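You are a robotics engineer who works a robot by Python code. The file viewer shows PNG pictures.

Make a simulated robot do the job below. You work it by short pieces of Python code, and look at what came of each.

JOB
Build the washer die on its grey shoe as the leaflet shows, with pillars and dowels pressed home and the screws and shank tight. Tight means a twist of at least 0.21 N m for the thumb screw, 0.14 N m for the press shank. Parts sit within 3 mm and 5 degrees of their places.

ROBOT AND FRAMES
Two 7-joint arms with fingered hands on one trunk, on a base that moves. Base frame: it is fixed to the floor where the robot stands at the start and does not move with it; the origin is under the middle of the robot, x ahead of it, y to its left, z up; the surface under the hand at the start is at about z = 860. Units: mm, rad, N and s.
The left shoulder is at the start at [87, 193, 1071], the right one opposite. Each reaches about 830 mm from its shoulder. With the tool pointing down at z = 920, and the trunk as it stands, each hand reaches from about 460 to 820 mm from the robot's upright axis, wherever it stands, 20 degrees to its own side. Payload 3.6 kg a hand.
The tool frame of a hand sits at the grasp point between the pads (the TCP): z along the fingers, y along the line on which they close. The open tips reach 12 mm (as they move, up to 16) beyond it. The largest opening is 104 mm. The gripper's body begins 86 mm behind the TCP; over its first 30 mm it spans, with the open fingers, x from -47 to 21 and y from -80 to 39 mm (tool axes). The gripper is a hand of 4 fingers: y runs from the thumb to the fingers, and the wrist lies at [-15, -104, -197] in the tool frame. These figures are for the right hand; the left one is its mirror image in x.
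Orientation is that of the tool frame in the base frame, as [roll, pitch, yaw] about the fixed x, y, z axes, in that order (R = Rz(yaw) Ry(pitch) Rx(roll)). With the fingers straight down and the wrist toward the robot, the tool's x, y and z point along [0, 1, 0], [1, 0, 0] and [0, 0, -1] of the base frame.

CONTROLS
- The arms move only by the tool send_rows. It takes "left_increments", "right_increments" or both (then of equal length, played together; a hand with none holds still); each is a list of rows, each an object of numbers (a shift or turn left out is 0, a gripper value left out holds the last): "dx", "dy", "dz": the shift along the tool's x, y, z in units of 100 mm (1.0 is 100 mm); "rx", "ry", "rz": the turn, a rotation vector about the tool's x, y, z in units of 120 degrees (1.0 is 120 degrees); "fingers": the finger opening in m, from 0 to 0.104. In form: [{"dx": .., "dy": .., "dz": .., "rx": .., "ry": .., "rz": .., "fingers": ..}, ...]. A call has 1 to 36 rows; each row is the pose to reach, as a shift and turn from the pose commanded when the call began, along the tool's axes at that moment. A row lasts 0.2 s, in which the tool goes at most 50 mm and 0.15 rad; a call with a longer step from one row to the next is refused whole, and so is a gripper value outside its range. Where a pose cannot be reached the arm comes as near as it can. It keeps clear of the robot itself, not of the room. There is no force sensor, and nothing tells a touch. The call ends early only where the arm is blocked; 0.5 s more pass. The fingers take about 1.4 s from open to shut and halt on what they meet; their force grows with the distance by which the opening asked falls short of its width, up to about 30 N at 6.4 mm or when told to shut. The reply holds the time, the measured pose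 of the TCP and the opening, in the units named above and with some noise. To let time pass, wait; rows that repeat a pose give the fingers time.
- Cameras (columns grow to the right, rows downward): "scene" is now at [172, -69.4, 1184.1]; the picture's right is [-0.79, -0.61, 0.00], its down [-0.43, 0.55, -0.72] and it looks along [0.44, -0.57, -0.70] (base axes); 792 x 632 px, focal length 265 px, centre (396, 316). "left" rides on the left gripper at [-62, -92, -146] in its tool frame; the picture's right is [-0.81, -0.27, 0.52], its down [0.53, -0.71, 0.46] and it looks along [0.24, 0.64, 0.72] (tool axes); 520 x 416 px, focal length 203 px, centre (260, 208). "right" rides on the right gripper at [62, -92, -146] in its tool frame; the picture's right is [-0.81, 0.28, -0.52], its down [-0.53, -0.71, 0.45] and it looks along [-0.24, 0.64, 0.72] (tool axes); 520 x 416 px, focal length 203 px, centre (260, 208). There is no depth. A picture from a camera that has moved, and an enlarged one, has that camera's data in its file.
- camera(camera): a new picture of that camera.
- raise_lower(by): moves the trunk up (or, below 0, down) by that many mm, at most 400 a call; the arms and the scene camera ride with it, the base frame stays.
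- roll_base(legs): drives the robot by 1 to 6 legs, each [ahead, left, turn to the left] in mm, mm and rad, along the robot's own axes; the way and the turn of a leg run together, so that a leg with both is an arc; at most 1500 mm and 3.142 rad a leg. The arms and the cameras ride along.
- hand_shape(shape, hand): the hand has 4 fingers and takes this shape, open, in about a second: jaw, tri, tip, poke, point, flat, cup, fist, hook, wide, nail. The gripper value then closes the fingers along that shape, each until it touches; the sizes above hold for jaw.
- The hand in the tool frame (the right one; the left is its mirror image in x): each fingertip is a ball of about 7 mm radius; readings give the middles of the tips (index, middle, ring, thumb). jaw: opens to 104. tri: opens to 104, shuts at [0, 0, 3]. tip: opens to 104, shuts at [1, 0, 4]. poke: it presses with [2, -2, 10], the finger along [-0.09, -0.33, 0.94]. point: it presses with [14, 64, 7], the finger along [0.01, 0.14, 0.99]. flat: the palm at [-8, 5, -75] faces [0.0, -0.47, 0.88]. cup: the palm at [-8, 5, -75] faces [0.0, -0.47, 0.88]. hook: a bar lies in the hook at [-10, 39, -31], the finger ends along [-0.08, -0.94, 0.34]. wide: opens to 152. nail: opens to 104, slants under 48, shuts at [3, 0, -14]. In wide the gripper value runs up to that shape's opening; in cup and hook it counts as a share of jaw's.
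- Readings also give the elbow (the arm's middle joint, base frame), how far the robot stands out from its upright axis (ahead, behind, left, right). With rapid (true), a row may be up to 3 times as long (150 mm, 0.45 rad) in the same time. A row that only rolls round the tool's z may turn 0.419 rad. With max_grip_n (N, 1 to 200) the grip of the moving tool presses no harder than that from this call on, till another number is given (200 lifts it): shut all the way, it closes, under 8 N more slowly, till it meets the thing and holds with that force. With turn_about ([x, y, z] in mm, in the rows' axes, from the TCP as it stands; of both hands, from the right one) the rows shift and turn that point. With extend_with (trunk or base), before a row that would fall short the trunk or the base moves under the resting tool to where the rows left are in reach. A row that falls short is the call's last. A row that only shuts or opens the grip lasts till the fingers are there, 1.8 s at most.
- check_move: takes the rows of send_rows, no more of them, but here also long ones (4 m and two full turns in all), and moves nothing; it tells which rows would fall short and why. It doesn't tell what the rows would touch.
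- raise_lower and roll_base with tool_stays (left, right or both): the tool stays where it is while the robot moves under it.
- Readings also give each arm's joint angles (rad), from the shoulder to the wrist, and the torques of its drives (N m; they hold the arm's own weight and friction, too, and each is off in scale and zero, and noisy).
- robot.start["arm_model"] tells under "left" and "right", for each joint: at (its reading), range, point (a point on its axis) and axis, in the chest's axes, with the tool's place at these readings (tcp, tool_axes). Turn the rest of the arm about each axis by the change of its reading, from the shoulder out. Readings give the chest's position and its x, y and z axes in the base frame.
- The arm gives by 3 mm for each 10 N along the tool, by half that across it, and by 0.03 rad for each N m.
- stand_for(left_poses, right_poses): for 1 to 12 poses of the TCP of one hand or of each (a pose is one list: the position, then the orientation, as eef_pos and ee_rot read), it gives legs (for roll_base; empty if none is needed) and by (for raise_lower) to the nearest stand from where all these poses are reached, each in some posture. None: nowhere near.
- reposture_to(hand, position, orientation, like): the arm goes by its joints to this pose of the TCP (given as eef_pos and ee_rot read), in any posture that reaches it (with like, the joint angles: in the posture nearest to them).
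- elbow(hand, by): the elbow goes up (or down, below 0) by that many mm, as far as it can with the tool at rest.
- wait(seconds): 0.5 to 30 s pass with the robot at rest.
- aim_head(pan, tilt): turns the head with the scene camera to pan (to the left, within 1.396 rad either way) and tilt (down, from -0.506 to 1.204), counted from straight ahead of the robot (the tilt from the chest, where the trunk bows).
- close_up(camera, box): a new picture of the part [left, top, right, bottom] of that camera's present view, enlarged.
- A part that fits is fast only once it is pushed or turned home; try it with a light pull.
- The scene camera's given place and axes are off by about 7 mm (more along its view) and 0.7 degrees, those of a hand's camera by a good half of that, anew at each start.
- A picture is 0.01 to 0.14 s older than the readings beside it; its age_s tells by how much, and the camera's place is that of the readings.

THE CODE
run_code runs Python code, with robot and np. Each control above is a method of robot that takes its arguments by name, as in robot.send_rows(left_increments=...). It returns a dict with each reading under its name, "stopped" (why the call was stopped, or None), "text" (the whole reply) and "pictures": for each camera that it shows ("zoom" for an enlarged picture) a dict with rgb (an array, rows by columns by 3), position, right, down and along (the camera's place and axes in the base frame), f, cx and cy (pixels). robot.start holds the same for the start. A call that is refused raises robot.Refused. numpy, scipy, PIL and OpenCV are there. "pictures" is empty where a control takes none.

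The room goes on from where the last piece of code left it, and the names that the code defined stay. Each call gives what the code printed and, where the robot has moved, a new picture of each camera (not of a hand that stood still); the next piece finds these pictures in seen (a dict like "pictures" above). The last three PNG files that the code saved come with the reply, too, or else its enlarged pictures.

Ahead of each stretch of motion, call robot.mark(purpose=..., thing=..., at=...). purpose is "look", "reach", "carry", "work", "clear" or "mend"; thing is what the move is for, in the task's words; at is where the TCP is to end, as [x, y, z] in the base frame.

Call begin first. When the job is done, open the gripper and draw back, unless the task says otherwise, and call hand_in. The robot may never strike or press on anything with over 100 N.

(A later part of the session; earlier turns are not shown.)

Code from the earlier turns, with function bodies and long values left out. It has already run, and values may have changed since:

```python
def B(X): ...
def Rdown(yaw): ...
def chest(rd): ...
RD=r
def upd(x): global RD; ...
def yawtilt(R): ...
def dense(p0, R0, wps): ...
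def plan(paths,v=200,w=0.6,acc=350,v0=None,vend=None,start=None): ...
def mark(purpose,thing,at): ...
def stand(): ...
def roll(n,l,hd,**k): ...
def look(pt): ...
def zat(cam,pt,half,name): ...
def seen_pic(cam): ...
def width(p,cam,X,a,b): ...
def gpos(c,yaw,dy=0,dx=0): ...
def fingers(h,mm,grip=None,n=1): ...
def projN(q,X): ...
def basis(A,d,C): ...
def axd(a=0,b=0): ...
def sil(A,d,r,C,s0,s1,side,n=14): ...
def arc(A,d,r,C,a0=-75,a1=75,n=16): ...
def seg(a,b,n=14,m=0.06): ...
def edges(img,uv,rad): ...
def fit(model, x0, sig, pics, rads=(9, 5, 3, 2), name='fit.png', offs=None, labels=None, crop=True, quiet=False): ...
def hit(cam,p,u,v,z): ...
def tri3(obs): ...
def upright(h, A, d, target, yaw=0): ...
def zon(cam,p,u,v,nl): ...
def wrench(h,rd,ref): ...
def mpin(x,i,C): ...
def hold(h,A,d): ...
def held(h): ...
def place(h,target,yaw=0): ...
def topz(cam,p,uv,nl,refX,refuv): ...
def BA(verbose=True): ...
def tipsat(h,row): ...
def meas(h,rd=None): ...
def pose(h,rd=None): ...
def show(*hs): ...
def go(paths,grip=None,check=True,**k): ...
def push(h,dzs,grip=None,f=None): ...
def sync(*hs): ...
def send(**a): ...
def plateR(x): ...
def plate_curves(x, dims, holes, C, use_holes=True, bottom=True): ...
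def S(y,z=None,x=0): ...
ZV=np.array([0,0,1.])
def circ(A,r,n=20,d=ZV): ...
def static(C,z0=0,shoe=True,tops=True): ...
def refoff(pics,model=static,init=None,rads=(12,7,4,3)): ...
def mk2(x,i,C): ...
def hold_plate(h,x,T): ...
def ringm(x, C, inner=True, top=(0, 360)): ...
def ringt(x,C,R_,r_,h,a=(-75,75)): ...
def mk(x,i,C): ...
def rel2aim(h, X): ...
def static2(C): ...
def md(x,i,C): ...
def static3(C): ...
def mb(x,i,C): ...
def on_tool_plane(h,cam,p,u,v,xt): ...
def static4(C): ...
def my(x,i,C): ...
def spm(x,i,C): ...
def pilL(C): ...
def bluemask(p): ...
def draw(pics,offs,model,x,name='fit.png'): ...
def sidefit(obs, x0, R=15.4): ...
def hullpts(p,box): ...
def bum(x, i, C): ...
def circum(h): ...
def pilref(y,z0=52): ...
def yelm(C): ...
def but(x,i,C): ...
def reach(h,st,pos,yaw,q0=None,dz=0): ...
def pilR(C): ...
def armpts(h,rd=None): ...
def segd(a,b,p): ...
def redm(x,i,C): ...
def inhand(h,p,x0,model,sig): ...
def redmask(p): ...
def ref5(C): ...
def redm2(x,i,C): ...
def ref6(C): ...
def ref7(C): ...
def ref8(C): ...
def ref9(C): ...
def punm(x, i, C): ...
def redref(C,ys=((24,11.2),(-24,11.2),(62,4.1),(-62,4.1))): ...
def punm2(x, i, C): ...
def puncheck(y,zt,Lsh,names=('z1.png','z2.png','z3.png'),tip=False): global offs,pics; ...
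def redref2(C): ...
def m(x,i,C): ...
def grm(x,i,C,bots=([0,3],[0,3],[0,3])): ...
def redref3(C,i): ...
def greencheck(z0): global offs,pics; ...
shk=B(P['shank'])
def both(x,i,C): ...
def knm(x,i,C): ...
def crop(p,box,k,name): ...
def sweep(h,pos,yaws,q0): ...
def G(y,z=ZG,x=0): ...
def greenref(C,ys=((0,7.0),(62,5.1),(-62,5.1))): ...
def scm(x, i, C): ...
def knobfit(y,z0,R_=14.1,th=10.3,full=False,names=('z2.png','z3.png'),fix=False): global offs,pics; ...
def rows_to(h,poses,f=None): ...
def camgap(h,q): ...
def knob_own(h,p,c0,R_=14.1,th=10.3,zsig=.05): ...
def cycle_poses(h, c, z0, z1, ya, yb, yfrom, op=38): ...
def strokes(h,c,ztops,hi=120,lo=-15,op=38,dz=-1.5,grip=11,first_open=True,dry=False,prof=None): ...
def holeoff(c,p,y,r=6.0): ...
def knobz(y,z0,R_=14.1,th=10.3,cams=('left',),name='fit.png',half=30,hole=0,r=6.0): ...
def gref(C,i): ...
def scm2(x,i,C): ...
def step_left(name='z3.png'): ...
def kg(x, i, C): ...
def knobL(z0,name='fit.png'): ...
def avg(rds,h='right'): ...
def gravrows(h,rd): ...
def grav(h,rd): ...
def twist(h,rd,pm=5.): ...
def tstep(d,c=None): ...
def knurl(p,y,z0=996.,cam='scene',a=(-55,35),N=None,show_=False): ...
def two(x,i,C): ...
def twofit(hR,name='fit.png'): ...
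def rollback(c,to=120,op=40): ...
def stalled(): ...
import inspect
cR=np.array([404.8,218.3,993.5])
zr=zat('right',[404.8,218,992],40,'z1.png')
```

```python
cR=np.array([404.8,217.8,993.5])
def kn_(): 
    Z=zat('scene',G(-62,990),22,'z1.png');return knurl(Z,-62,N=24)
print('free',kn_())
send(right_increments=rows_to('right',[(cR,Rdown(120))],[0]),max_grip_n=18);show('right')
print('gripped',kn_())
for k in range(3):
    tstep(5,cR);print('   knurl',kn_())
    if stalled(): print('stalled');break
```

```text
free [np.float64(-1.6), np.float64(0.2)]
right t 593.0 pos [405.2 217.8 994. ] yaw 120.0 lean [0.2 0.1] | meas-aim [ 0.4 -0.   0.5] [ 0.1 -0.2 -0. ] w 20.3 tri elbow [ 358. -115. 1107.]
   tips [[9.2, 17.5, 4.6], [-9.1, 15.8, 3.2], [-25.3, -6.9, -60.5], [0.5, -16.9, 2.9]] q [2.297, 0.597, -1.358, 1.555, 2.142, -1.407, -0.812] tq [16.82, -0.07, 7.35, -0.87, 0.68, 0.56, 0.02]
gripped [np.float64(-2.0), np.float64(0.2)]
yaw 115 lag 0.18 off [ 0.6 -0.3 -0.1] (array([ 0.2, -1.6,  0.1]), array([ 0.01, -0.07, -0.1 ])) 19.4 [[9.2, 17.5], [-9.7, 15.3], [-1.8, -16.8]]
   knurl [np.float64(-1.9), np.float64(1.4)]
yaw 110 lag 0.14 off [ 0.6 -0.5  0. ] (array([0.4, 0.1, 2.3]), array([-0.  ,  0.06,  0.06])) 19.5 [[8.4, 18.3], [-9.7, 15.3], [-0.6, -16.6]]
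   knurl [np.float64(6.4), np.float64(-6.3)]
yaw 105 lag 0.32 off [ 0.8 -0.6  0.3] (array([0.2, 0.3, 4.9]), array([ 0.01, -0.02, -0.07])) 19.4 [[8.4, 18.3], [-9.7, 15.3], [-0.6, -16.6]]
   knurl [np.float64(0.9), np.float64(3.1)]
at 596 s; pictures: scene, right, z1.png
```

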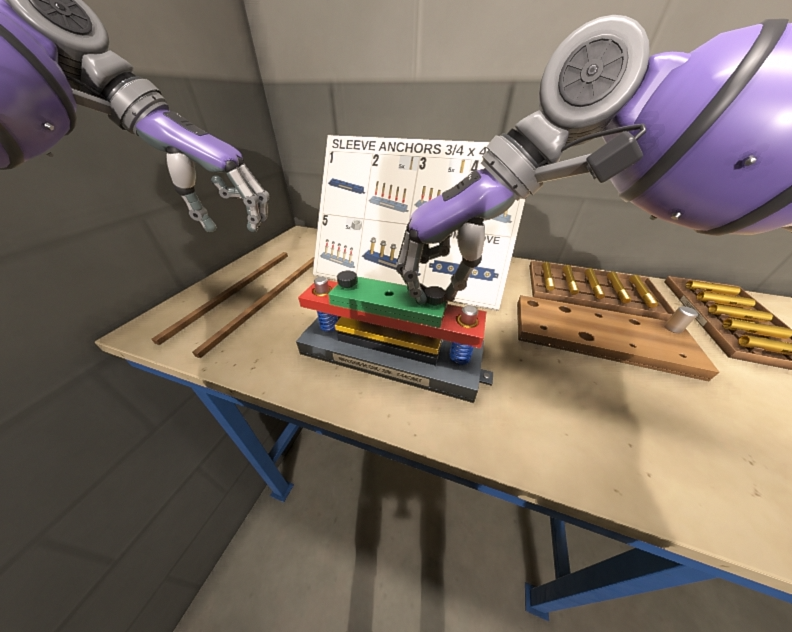

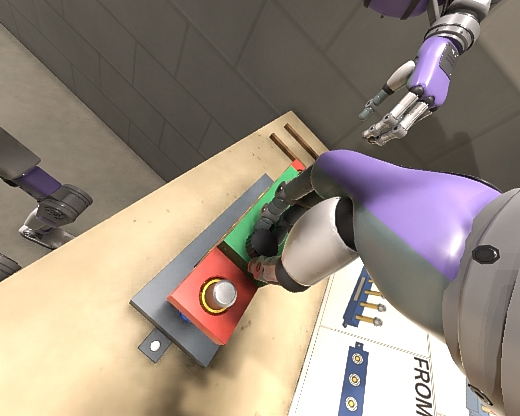

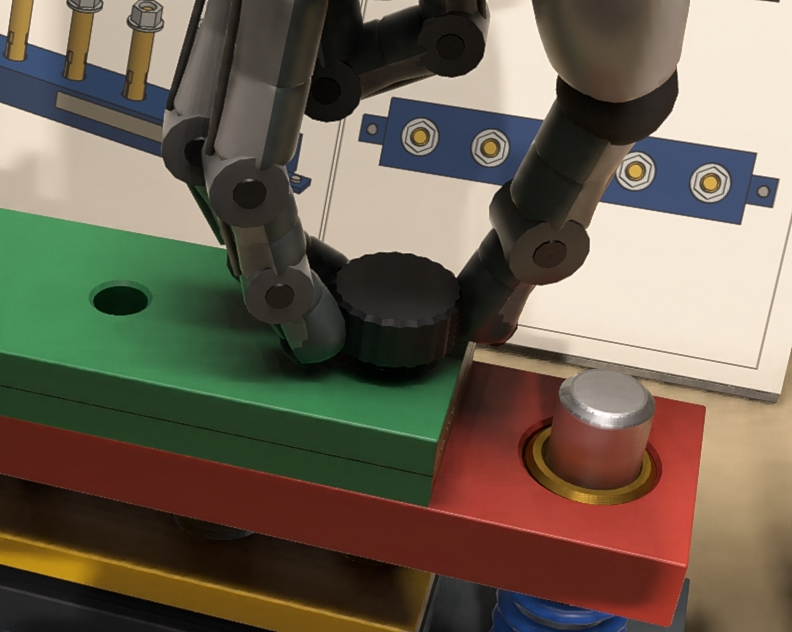

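```python
for k in range(11):
    if yawtilt(pose('right')[1])[0]<-2: break
    tstep(10,cR);print('   knurl',np.round(kn_(),1))
    if stalled(): print('stalled');break
```

```text
yaw 95 lag 0.12 off [ 0.5 -0.5  0.4] (array([-0. ,  0.6,  3.3]), array([ 0.02, -0.04, -0.01])) 19.1 [[9.2, 18.1], [-9.7, 15.3], [-0.4, -17.0]]
   knurl [ 6.9 -5.8]
yaw 85 lag 0.27 off [ 0.2 -0.5  0.3] (array([-0.7,  2.7,  2.6]), array([ 0.03, -0.09, -0.12])) 19.2 [[9.4, 16.8], [-9.4, 15.3], [-0.4, -17.0]]
   knurl [-2.4 -0.4]
yaw 75 lag 0.07 off [ 0.5 -0.6 -0.5] (array([0.8, 2.9, 4.7]), array([ 0.  , -0.04, -0.07])) 18.7 [[9.4, 16.8], [-9.4, 15.3], [-0.4, -17.0]]
   knurl [2.4 4.6]
yaw 65 lag 0.16 off [ 0.1 -0.6 -0.6] (array([0.3, 2.7, 3.3]), array([-0.06, -0.08, -0.13])) 18.6 [[9.4, 16.8], [-9.4, 15.3], [-2.0, -18.8]]
   knurl [-5.3  6.5]
yaw 55 lag 0.13 off [ 0.4  0.8 -0.4] (array([2.6, 2.8, 3.6]), array([-0.03, -0.05, -0.21])) 18.4 [[9.4, 16.8], [-9.4, 15.3], [-3.7, -17.9]]
   knurl [2.5 0.7]
stalled
at 604 s; pictures: scene, right, z1.png
```

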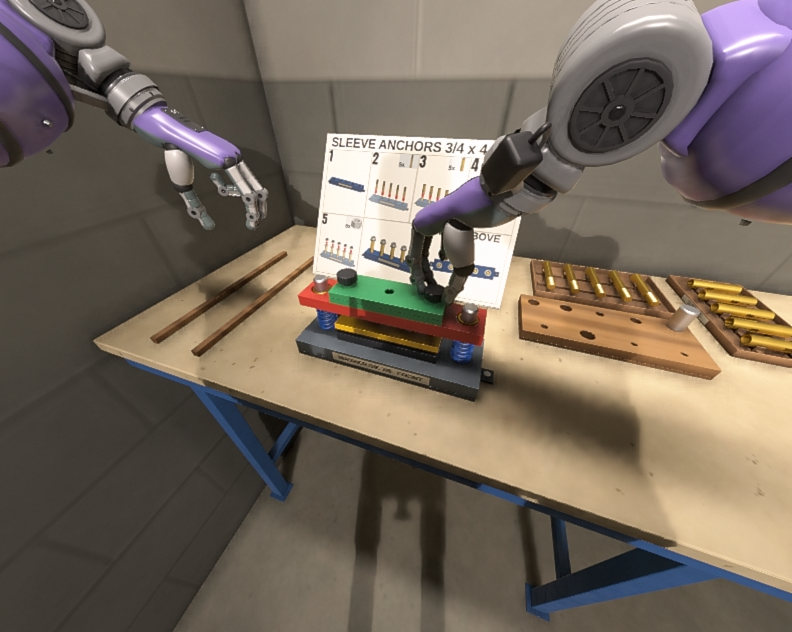

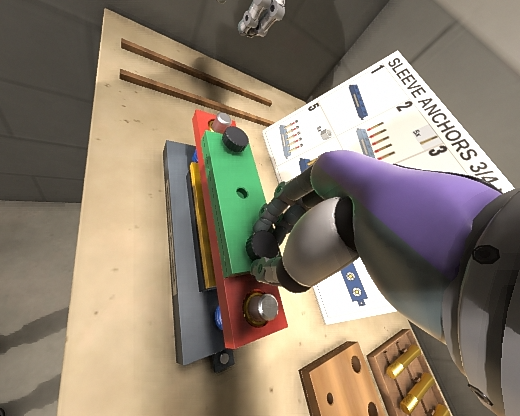

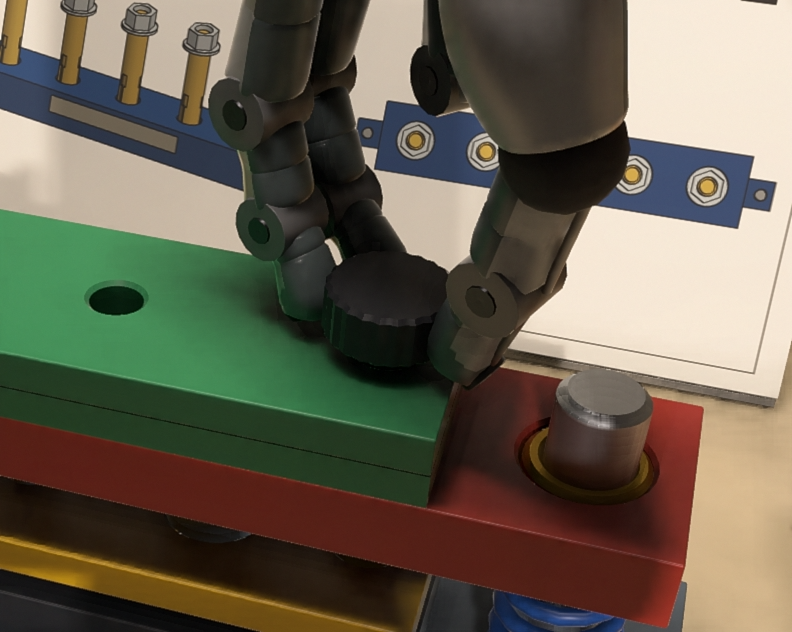

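```python
fingers('right',0,grip=40)
print(twist('right',RD),'knurl',np.round(kn_(),1))
for k in range(2):
    tstep(6,cR);print('   knurl',np.round(kn_(),1))
    if twist('right',RD)[1][2]<-0.42 or np.linalg.norm(B(meas('right')[0]-pose('right')[0])[:2])>3.2: break
```

```text
right t 604.3 pos [405.3 218.6 993.3] yaw 55.1 lean [-0.1  0.2] | meas-aim [ 0.5  0.8 -0.2] [0.2 0.1 0.1] w 15.8 tri elbow [ 330. -164. 1160.]
   tips [[7.4, 16.3, 3.8], [-10.4, 13.8, 2.9], [-25.3, -3.7, -66.1], [-2.2, -17.3, 2.2]] q [2.566, 0.74, -1.606, 2.028, 1.543, -1.122, 0.682] tq [15.64, -1.23, 8.01, -3.95, -0.86, 1.12, 0.14]
(array([1.8, 2.1, 3.6]), array([-0.03,  0.01, -0.09]), np.float64(0.1)) knurl [-0.9 -6.3]
yaw 49 lag 0.11 off [ 0.5  1.  -0.1] (array([2.3, 0.8, 4.1]), array([-0.05, -0.1 , -0.27])) 15.0 [[7.4, 16.3], [-10.5, 14.3], [-2.2, -17.3]]
   knurl [-5.8  5.6]
yaw 43 lag 0.56 off [0.1 0.8 0. ] (array([1.9, 0.9, 6.5]), array([-0.06,  0.11, -0.19])) 14.9 [[8.6, 15.8], [-10.5, 14.3], [-3.0, -17.9]]
   knurl [5.6 2.7]
at 606 s; pictures: scene, right, z1.png
```

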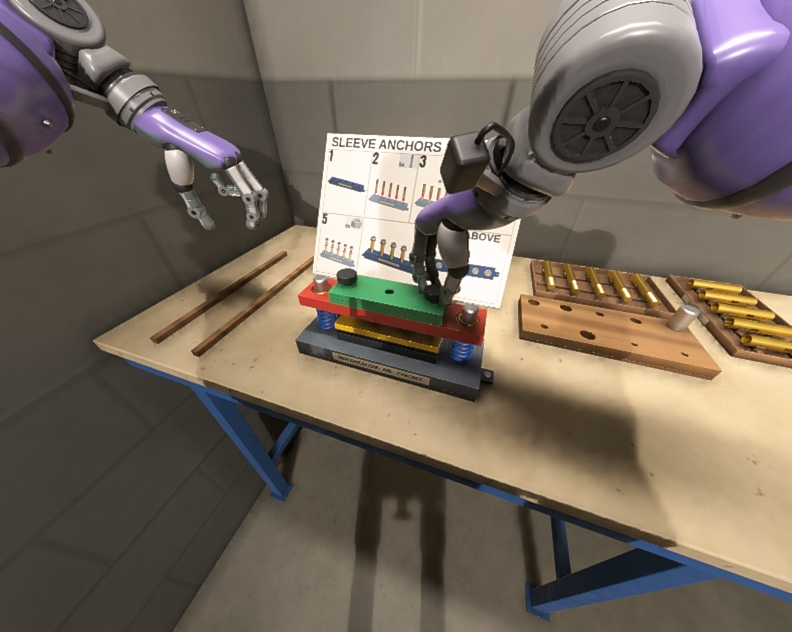

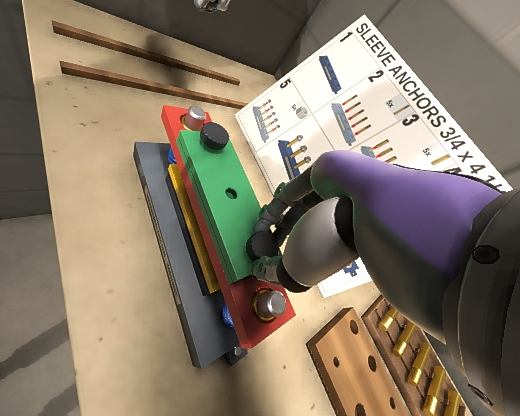

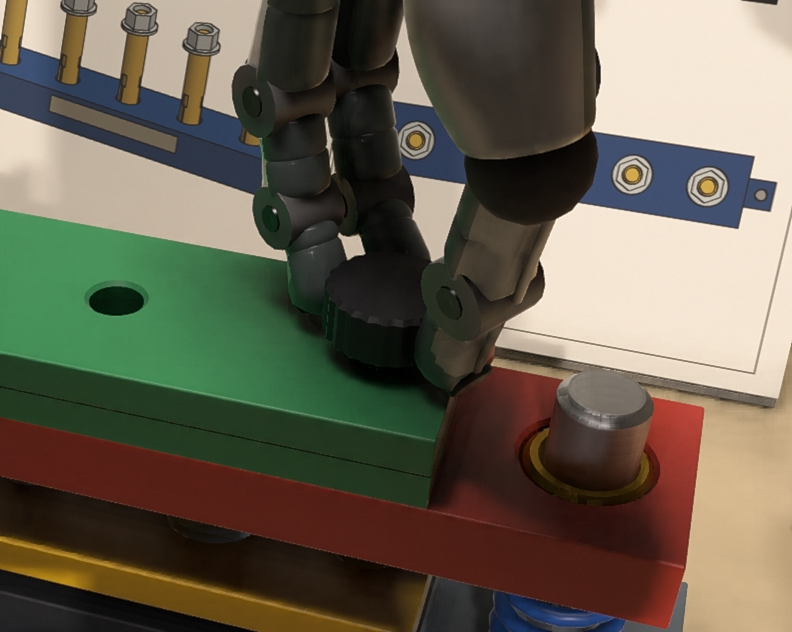

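```python
x=robot.camera(camera='right');print([k for k in x.keys()])
tstep(6,cR);print('   knurl',np.round(kn_(),1))
```

```text
['stopped', 'text', 'taken', 'pictures']
yaw 37 lag 0.37 off [0.1 1.3 0. ] (array([0.9, 0.8, 4.4]), array([-0.04,  0.12, -0.14])) 15.5 [[4.6, 16.8], [-10.5, 14.3], [-3.8, -17.4]]
   knurl [2.8 0.5]
at 607 s; pictures: scene, right, z1.png
```

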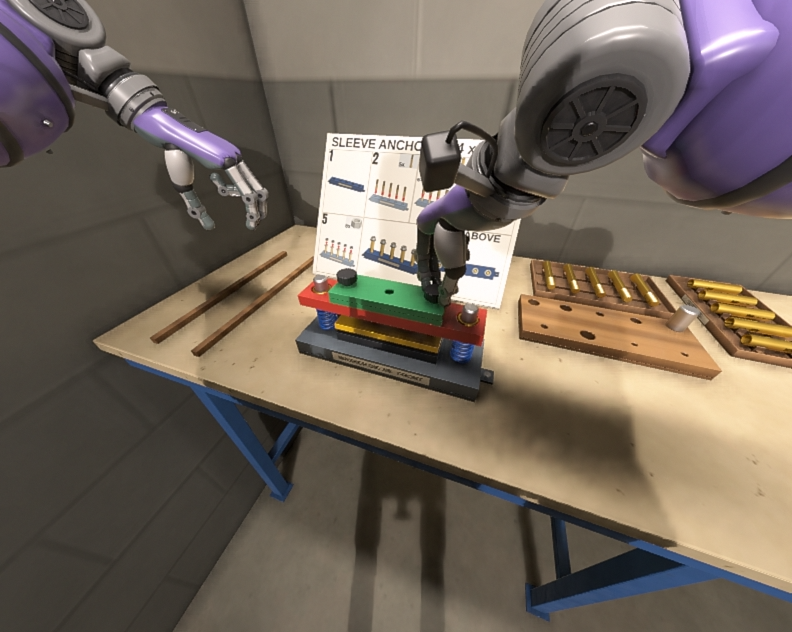

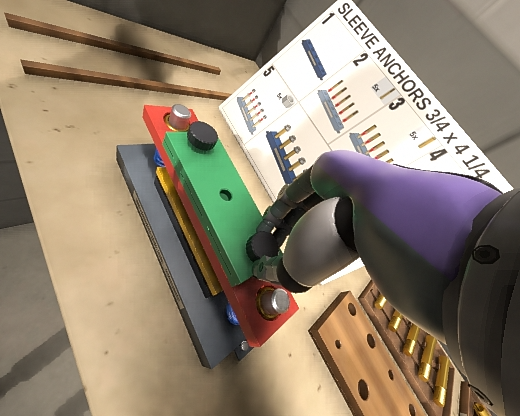

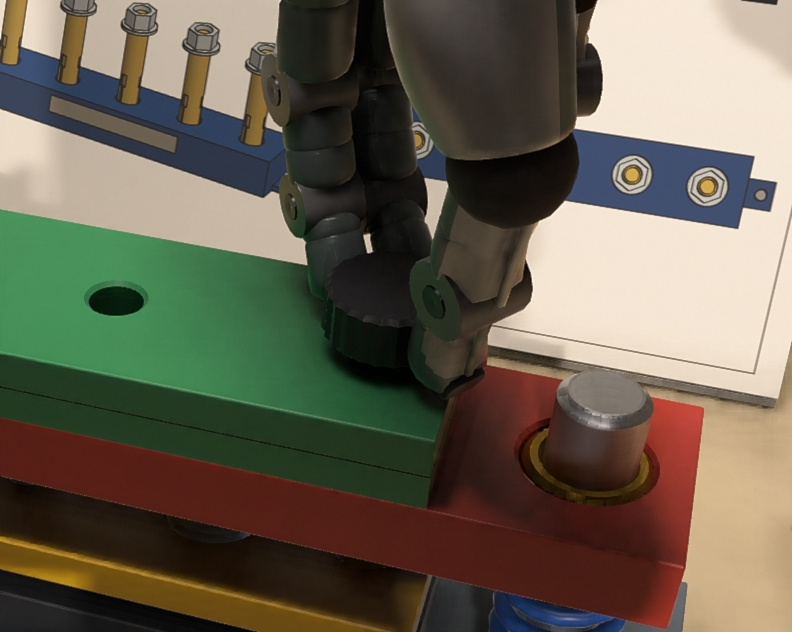

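```python
def avg(h,n=6):
    Ms=[];L=[];Fs=[];T=[]
    for i in range(n):
        upd(robot.wait(seconds=0.5));F,M,sd=twist(h,RD);Ms.append(M);Fs.append(F);T.append(RD[h+'_joint torques']);L.append(yawtilt(meas(h)[1])[0]-yawtilt(pose(h)[1])[0])
    print('Mz',np.round(np.array(Ms)[:,2],2),'mean',np.round(np.mean(Ms,0),2),'F',np.round(np.mean(Fs,0),1),'lag',np.round(L,2),round(np.mean(L),2),'tq',np.round(np.mean(T,0),2));return np.mean(T,0)
T1=avg('right');show('right');print(np.round(kn_(),1))
```

```text
Mz [-0.07 -0.03 -0.04  0.01 -0.04 -0.07] mean [ 0.01  0.03 -0.04] F [-3.4  8.1  3.3] lag [-0.2   0.14 -0.2  -0.09 -0.09 -0.09] -0.09 tq [14.81 -3.56  8.97 -2.39 -0.18  2.33  0.43]
right t 609.7 pos [406.8 214.9 995.2] yaw 36.9 lean [0.3 0.1] | meas-aim [ 2.  -2.9  1.7] [ 0.1 -0.3 -0.1] w 13.3 tri elbow [ 331. -148. 1174.]
   tips [[9.8, 15.7, 3.8], [-10.1, 10.2, 2.5], [-25.3, -3.7, -66.1], [1.2, -17.1, 3.3]] q [2.618, 0.682, -1.637, 2.079, 1.403, -1.267, 1.1] tq [14.92, -3.66, 9.16, -2.37, -0.28, 2.34, 0.44]
[3.1 0.2]
at 610 s; pictures: scene, right, z1.png
```

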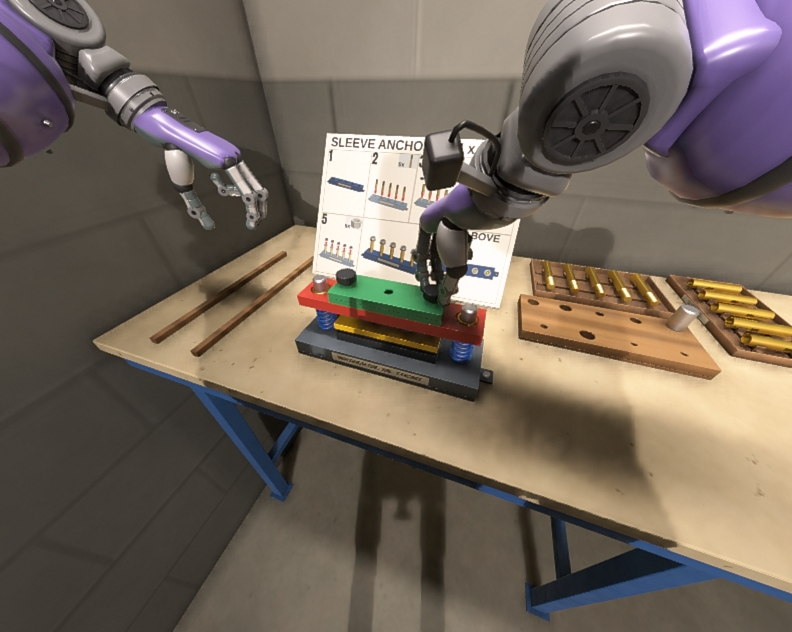

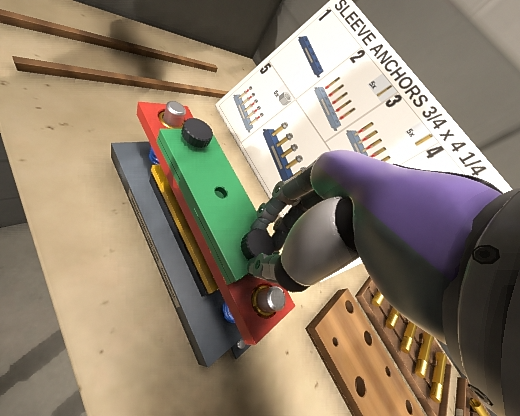

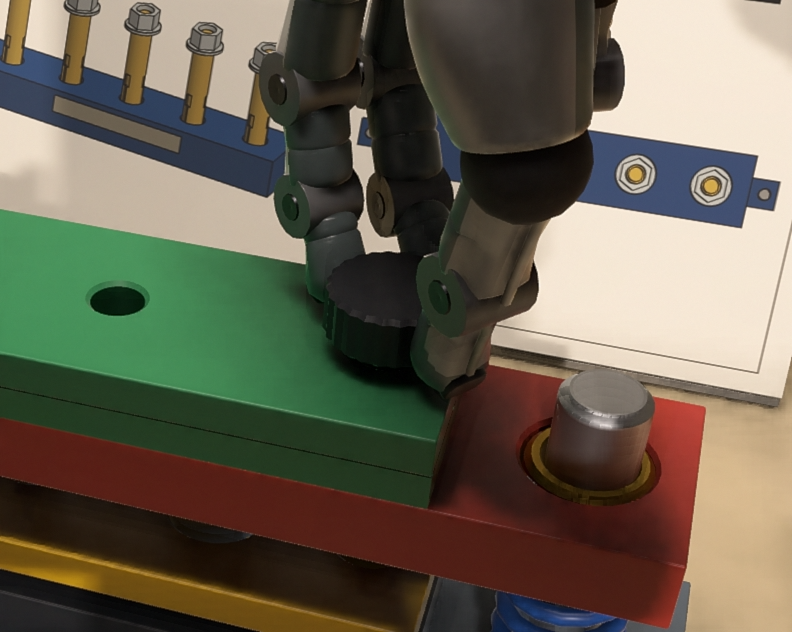

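```python
rollback(cR,to=105,op=38)
print('free knurl',np.round(kn_(),1),twist('right',RD))
zr=zat('right',[404.8,218,992],40,'z2.png')
kn=knob_own('right',zr,[404.8,218.3,996])
T0=avg('right',3)
```

```text
right t 613.1 pos [404.5 217.6 993.4] yaw 105.2 lean [ 0.2 -0. ] | meas-aim [-0.3 -0.2 -0.1] [-0.  -0.2  0.2] w 38.2 tri elbow [ 349. -142. 1116.]
   tips [[9.8, 26.1, 4.3], [-8.9, 26.6, 4.0], [-24.3, -6.5, -56.4], [-0.1, -26.5, 2.6]] q [2.36, 0.674, -1.415, 1.686, 2.066, -1.257, -0.529] tq [16.21, -0.8, 6.67, -1.86, 0.28, 0.4, 0.05]
free knurl [4.4 6.3] (array([ 0.4, -0.5,  0.2]), array([-0.06,  0.04,  0.01]), np.float64(0.11))
knob [404.6 219.6 996. ] in tool [-0.6  2.  -2.6] vs aim [404.9 219.9 996.1]
Mz [0.04 0.03 0.02] mean [-0.01  0.01  0.03] F [ 0.  -0.1 -0. ] lag [0.21 0.21 0.21] 0.21 tq [15.65 -0.46  6.86 -1.56  0.34  0.49  0.02]
at 615 s; pictures: scene, right, z1.png, z2.png, fit.png
```

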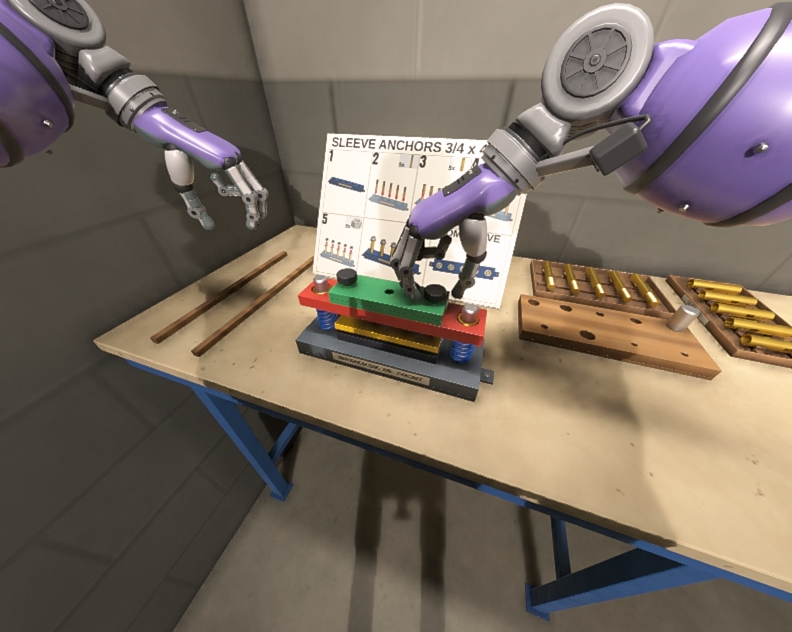

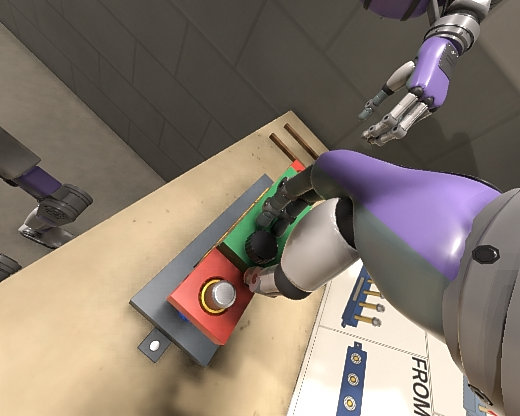

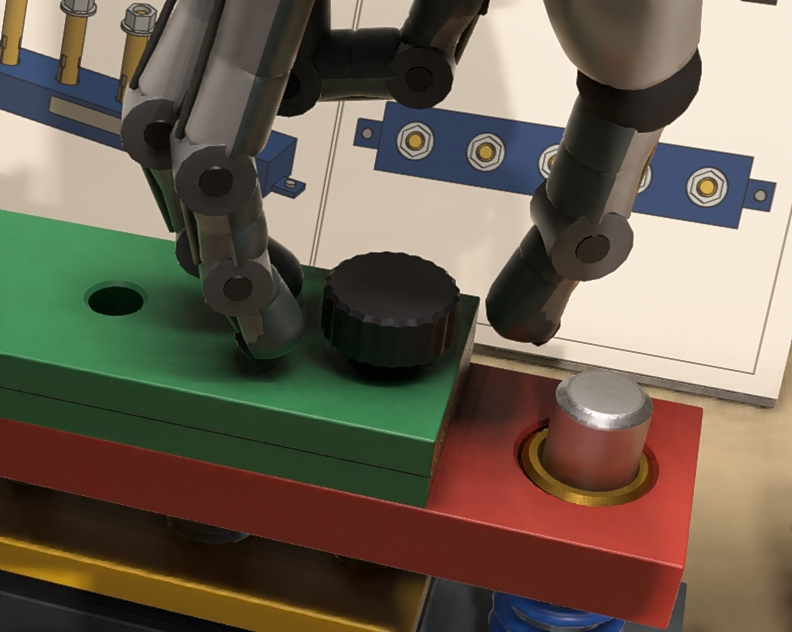

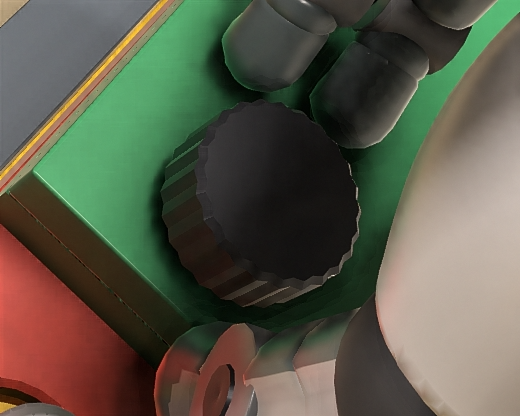

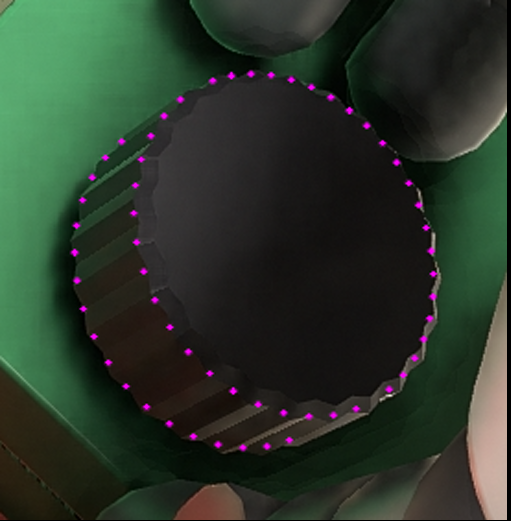

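```python
cR=np.array([404.8,218.8,993.3])
send(right_increments=rows_to('right',[(cR,Rdown(105))],[0]),max_grip_n=40);show('right')
print('gripped',twist('right',RD),np.round(kn_(),1))
for k in range(3):
    tstep(6,cR);print('   knurl',np.round(kn_(),1),RD['right_joint torques'])
    if twist('right',RD)[1][2]<-0.42 or np.linalg.norm(B(meas('right')[0]-pose('right')[0])[:2])>3.0: break
```

```text
right t 615.3 pos [406.1 218.9 994.9] yaw 105.2 lean [ 0.2 -0. ] | meas-aim [1.3 0.1 1.6] [-0.  -0.2  0.2] w 27.1 tri elbow [ 347. -136. 1118.]
   tips [[8.8, 18.7, 4.3], [-8.9, 19.3, 3.8], [-24.3, -6.5, -56.4], [-0.6, -22.1, 3.2]] q [2.36, 0.668, -1.415, 1.679, 2.066, -1.258, -0.531] tq [15.39, -0.65, 6.86, -1.53, 0.3, 0.49, 0.02]
gripped (array([ 0. ,  0.1, -0.3]), array([-0.03, -0.01,  0.02]), np.float64(0.11)) [4.1 6. ]
yaw 99 lag -0.15 off [ 0.9 -0.4  0.4] (array([-0.7,  0.2,  0.4]), array([0.02, 0.05, 0.1 ])) 17.3 [[9.7, 17.0], [-9.8, 14.4], [-2.0, -18.3]]
   knurl [3.5 5. ] [15.59, -0.68, 7.02, -1.47, 0.53, 0.59, 0.01]
yaw 93 lag 0.46 off [ 0.4 -0.7  0.3] (array([0.5, 0.6, 0.9]), array([ 0.04,  0.11, -0.01])) 16.2 [[9.9, 15.4], [-10.4, 12.9], [-4.0, -16.3]]
   knurl [3.1 4.7] [15.19, -0.34, 7.28, -2.2, 0.27, 0.85, 0.09]
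yaw 87 lag -0.07 off [ 2.2 -0.5  1.2] (array([-4.4,  1.3,  0.2]), array([-0.01, -0.09, -0.16])) 14.1 [[12.2, 15.6], [-6.9, 13.1], [-3.1, -17.0]]
   knurl [3.2 5.2] [14.93, -1.79, 7.19, -0.43, 0.94, 0.73, 0.28]
at 618 s; pictures: scene, right, z1.png
```

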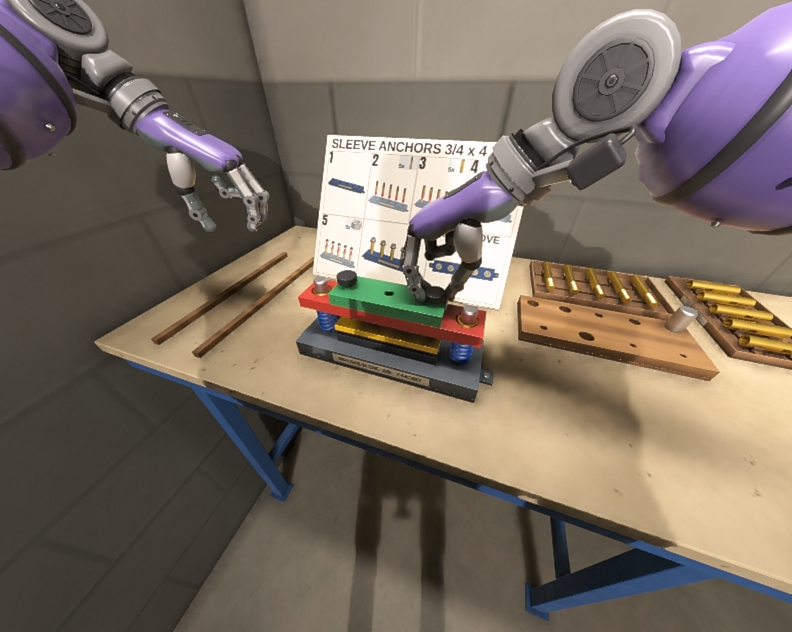

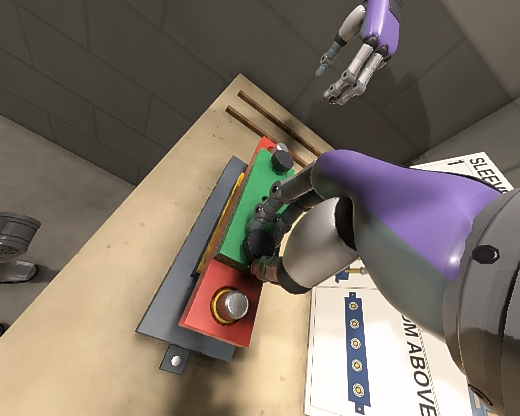

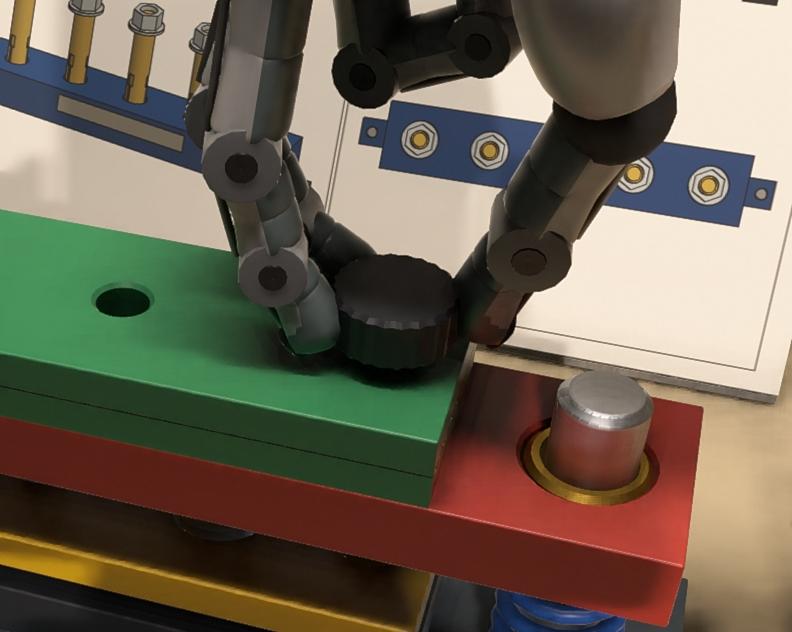

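```python
for k in range(2):
    tstep(5,cR);print('   knurl',np.round(kn_(),1),RD['right_joint torques'])
    if twist('right',RD)[1][2]<-0.42 or np.linalg.norm(B(meas('right')[0]-pose('right')[0])[:2])>3.3: break
```

```text
yaw 82 lag 0.40 off [ 2.  -0.3  1.3] (array([-4.4, -1.3, -0.2]), array([ 0.  ,  0.01, -0.22])) 15.4 [[6.2, 16.7], [-6.9, 13.1], [-1.7, -18.6]]
   knurl [2.4 3.5] [14.69, -1.11, 6.48, -0.8, 0.9, 0.22, 0.34]
yaw 77 lag 0.53 off [ 2.4 -0.4  1.3] (array([-5. ,  1.6,  0.3]), array([ 0.01, -0.17, -0.4 ])) 15.4 [[5.5, 17.1], [-6.9, 13.1], [-2.7, -17.7]]
   knurl [ 0.4 -0.2] [14.93, -1.53, 7.15, -0.48, 0.79, 0.87, 0.44]
at 620 s; pictures: scene, right, z1.png
```

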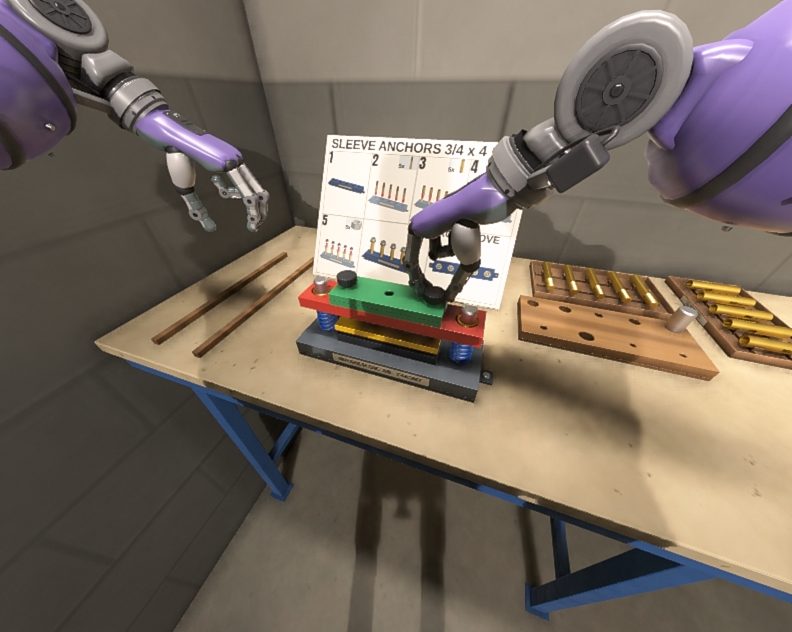

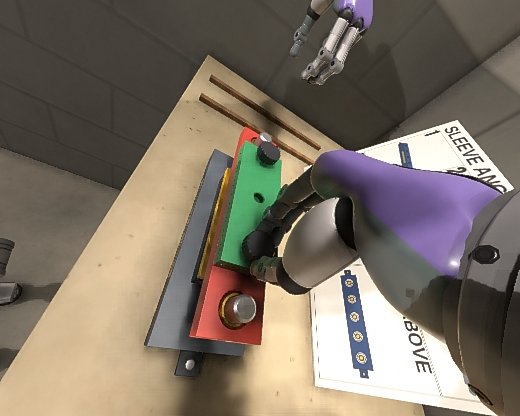

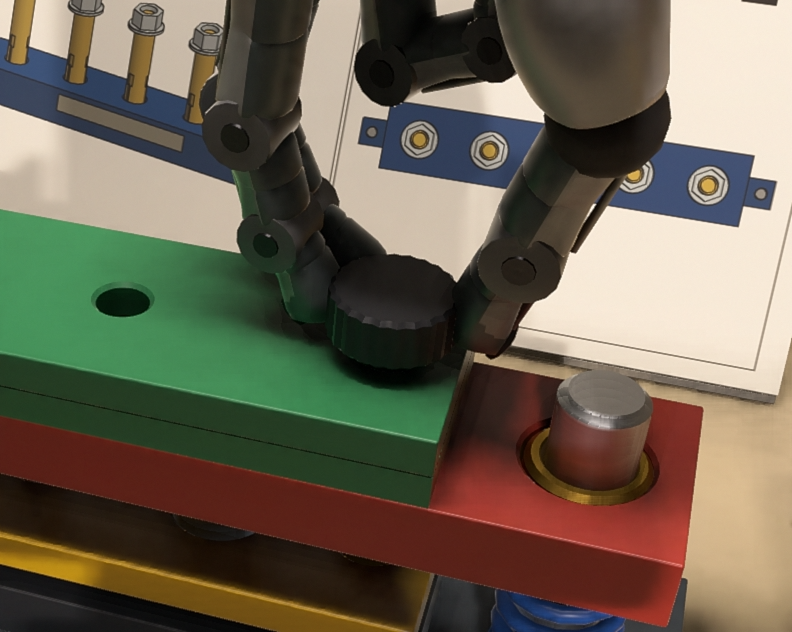

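```python
tstep(4,cR);print('   knurl',np.round(kn_(),1),RD['right_joint torques'])
mark('clear','right thumb screw',cR+[0,0,35])
fingers('right',42)
print('   knurl',np.round(kn_(),1),twist('right',RD))
```

```text
yaw 73 lag 0.12 off [ 3.9 -2.5  0.9] (array([-10.2,   6.6,  -1.1]), array([ 0.01, -0.15, -0.23])) 13.9 [[7.8, 17.9], [-10.3, 6.4], [-0.8, -16.9]]
   knurl [0.5 0.9] [13.83, -4.77, 7.39, 1.65, 2.02, 1.67, 0.59]
right t 622.2 pos [405.3 219.7 992.6] yaw 73.2 lean [-0.  0.] | meas-aim [ 0.5  0.9 -0.7] [0.  0.  0.2] w 42.6 tri elbow [ 333. -165. 1142.]
   tips [[8.0, 28.6, 3.4], [-8.9, 29.6, 3.5], [-25.6, -7.5, -55.9], [0.1, -29.1, 3.2]] q [2.473, 0.752, -1.534, 1.932, 1.728, -1.082, 0.223] tq [14.3, -1.08, 6.76, -2.61, -0.07, 0.57, 0.0]
   knurl [0.9 1.6] (array([ 0.5, -0.2,  0.3]), array([-0.02,  0.09,  0.08]), np.float64(0.1))
at 622 s; pictures: scene, right, z1.png
```

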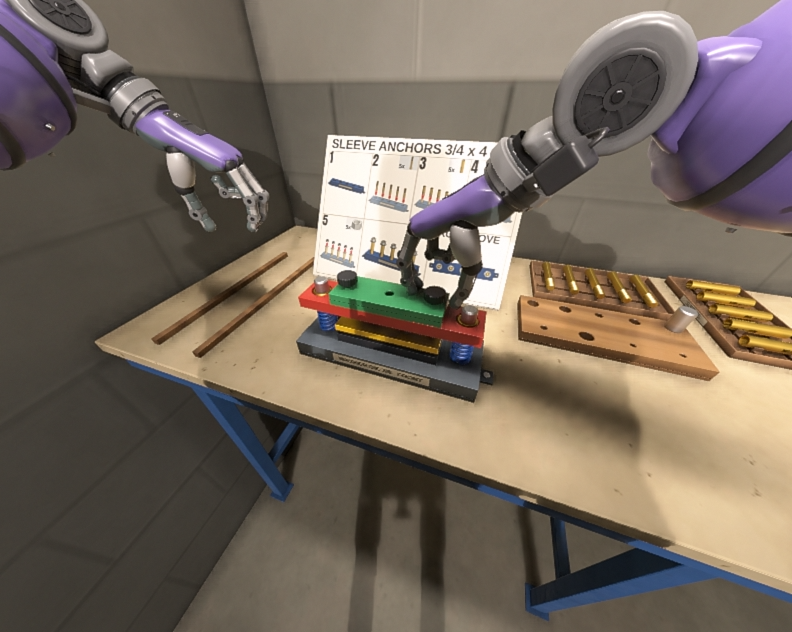

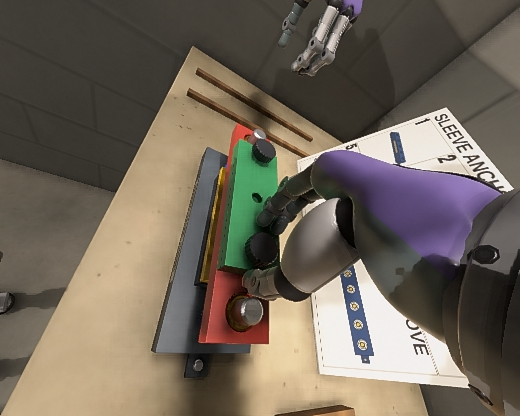

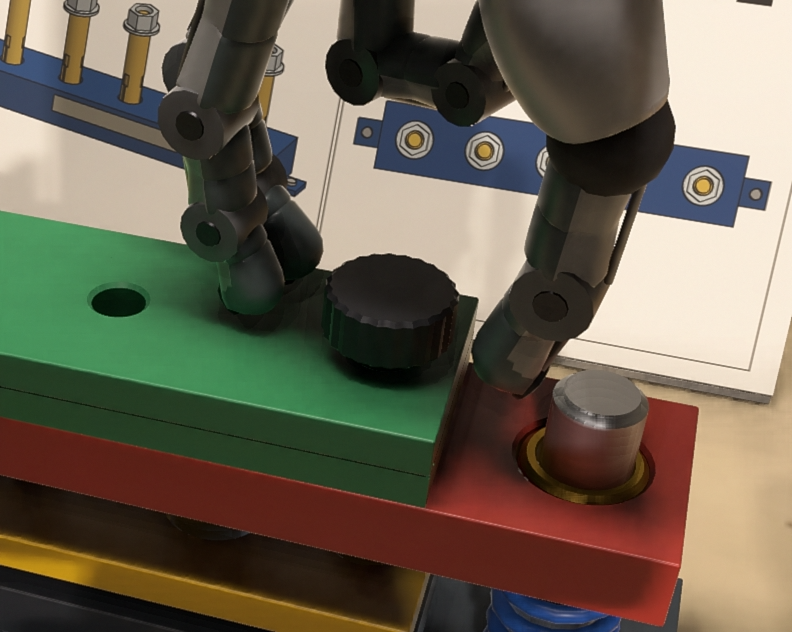

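```python
print(shk)
hov=np.array([shk[0],shk[1],shk[2]+30])
mark('reach','press shank',hov)
go({'right':[([404.8,218.8,1035],70,44,22),([560,-95,1015],28,46,45),(hov,20,46,0)]},v=240,w=0.6)
z1=zat('right',[shk[0],shk[1],905],45,'z1.png')
z2=zat('scene',[shk[0],shk[1],905],45,'z2.png')
```

```text
[ 596.906 -168.854  922.204]
right t 625.5 pos [ 599.5 -170.4  952.3] yaw 20.1 lean [ 0.1 -0.1] | meas-aim [ 2.6 -1.5  0.1] [-0.2 -0.1  0.1] w 45.5 tri elbow [ 232. -299. 1093.]
   tips [[9.4, 29.1, 4.2], [-9.8, 30.4, 3.9], [-24.9, -7.6, -54.6], [0.1, -30.4, 2.8]] q [2.419, 1.321, -1.618, 1.442, 1.578, -1.124, 0.047] tq [11.11, -3.15, 7.27, -0.84, -0.02, 0.67, -0.04]
at 625 s; pictures: scene, right, z1.png, z2.png
```

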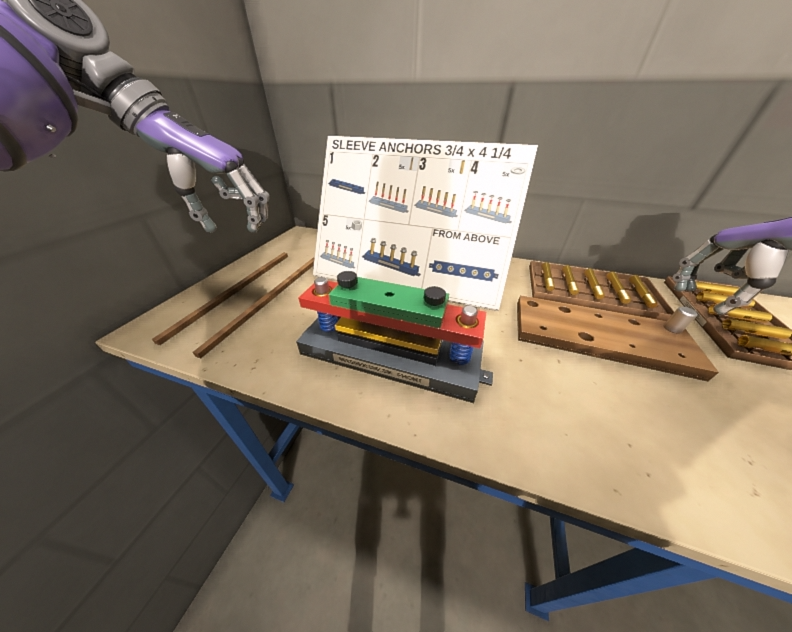

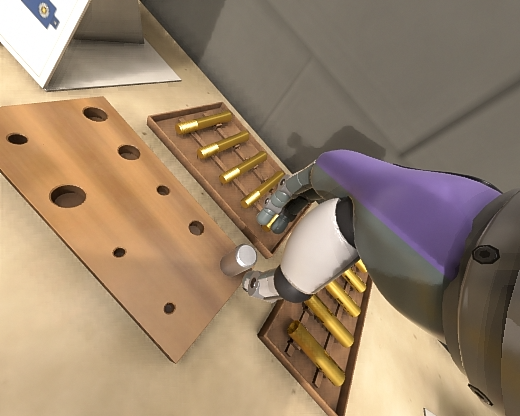

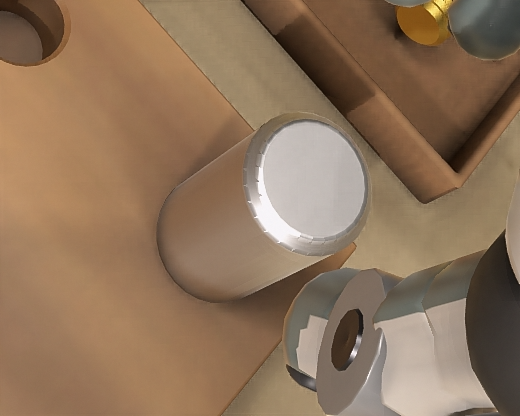

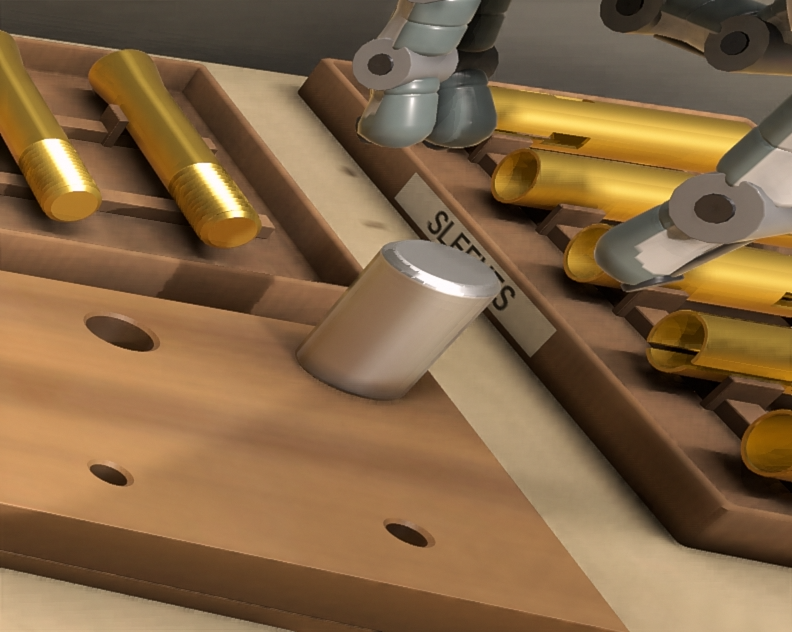

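```python
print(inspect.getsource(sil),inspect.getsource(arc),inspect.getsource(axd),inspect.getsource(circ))
def mS(x,i,C):
    T=np.array([x[0],x[1],x[2]]);R_=x[3];Bz=np.array([x[0],x[1],x[4]])
    return [sil(Bz,ZV,R_,C,2,x[2]-x[4]-5,1,10),sil(Bz,ZV,R_,C,2,x[2]-x[4]-5,-1,10),arc(Bz,ZV,R_,C,-80,80,18),circ(T,ZV,R_-x[5],30) if False else arc(T,ZV,R_-x[5],C,-180,180,30)]
xs=fit(mS,[*shk,12.5,883.5,2],[4,4,4,1.5,.05,1],[('right',z1)],rads=(20,14,10,7,5,3,2))
print('vs aim',rel2aim('right',xs[:3]))
xs2=fit(mS,[*shk,12.5,883.5,2],[4,4,4,1.5,.05,1],[('scene',z2)],rads=(20,14,10,7,5,3,2),name='fit2.png')
```

```text
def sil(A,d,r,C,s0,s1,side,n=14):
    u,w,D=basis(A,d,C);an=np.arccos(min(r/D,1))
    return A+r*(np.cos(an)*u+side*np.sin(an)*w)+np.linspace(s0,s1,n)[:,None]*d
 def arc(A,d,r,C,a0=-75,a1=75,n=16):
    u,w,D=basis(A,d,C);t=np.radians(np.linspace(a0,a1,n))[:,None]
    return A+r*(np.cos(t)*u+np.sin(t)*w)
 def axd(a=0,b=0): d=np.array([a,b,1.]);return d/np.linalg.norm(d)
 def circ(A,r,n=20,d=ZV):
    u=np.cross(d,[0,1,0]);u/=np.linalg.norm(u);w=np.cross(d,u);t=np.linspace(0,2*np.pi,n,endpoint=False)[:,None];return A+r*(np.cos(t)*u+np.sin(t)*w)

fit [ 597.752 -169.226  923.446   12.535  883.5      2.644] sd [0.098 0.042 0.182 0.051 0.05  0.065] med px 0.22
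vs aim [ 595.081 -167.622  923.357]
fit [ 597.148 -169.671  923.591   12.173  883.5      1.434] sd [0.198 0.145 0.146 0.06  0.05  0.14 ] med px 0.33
at 625 s; pictures: fit.png, fit2.png
```

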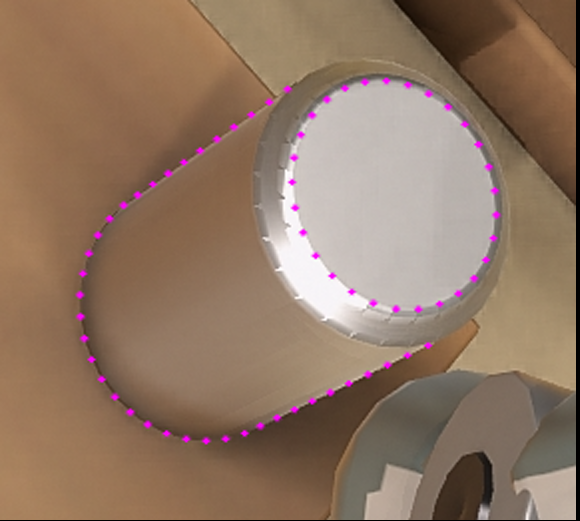

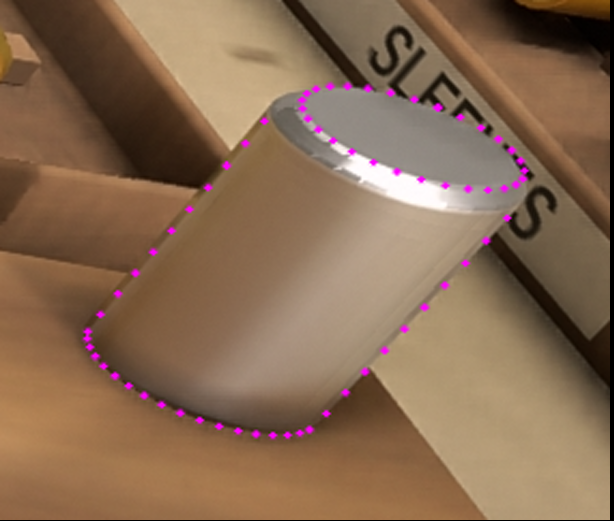

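```python
gs=np.array([596.6,-168.9,914.5])
mark('reach','press shank',gs)
go({'right':[(gs,20,42,0)]},v=90)
z1=zat('right',[597.5,-169.4,910],45,'z1.png')
```

```text
right t 626.7 pos [ 597.5 -169.7  916.1] yaw 20.1 lean [ 0.1 -0.1] | meas-aim [ 0.9 -0.8  1.6] [-0.2 -0.1  0.1] w 43.0 tri elbow [ 229. -303. 1084.]
   tips [[9.4, 27.5, 4.5], [-9.1, 27.7, 3.6], [-24.9, -7.6, -54.6], [-0.3, -29.6, 3.2]] q [2.339, 1.344, -1.634, 1.477, 1.56, -1.03, 0.061] tq [11.1, -2.51, 7.11, -0.84, 0.02, 0.63, -0.03]
at 627 s; pictures: scene, right, z1.png
```

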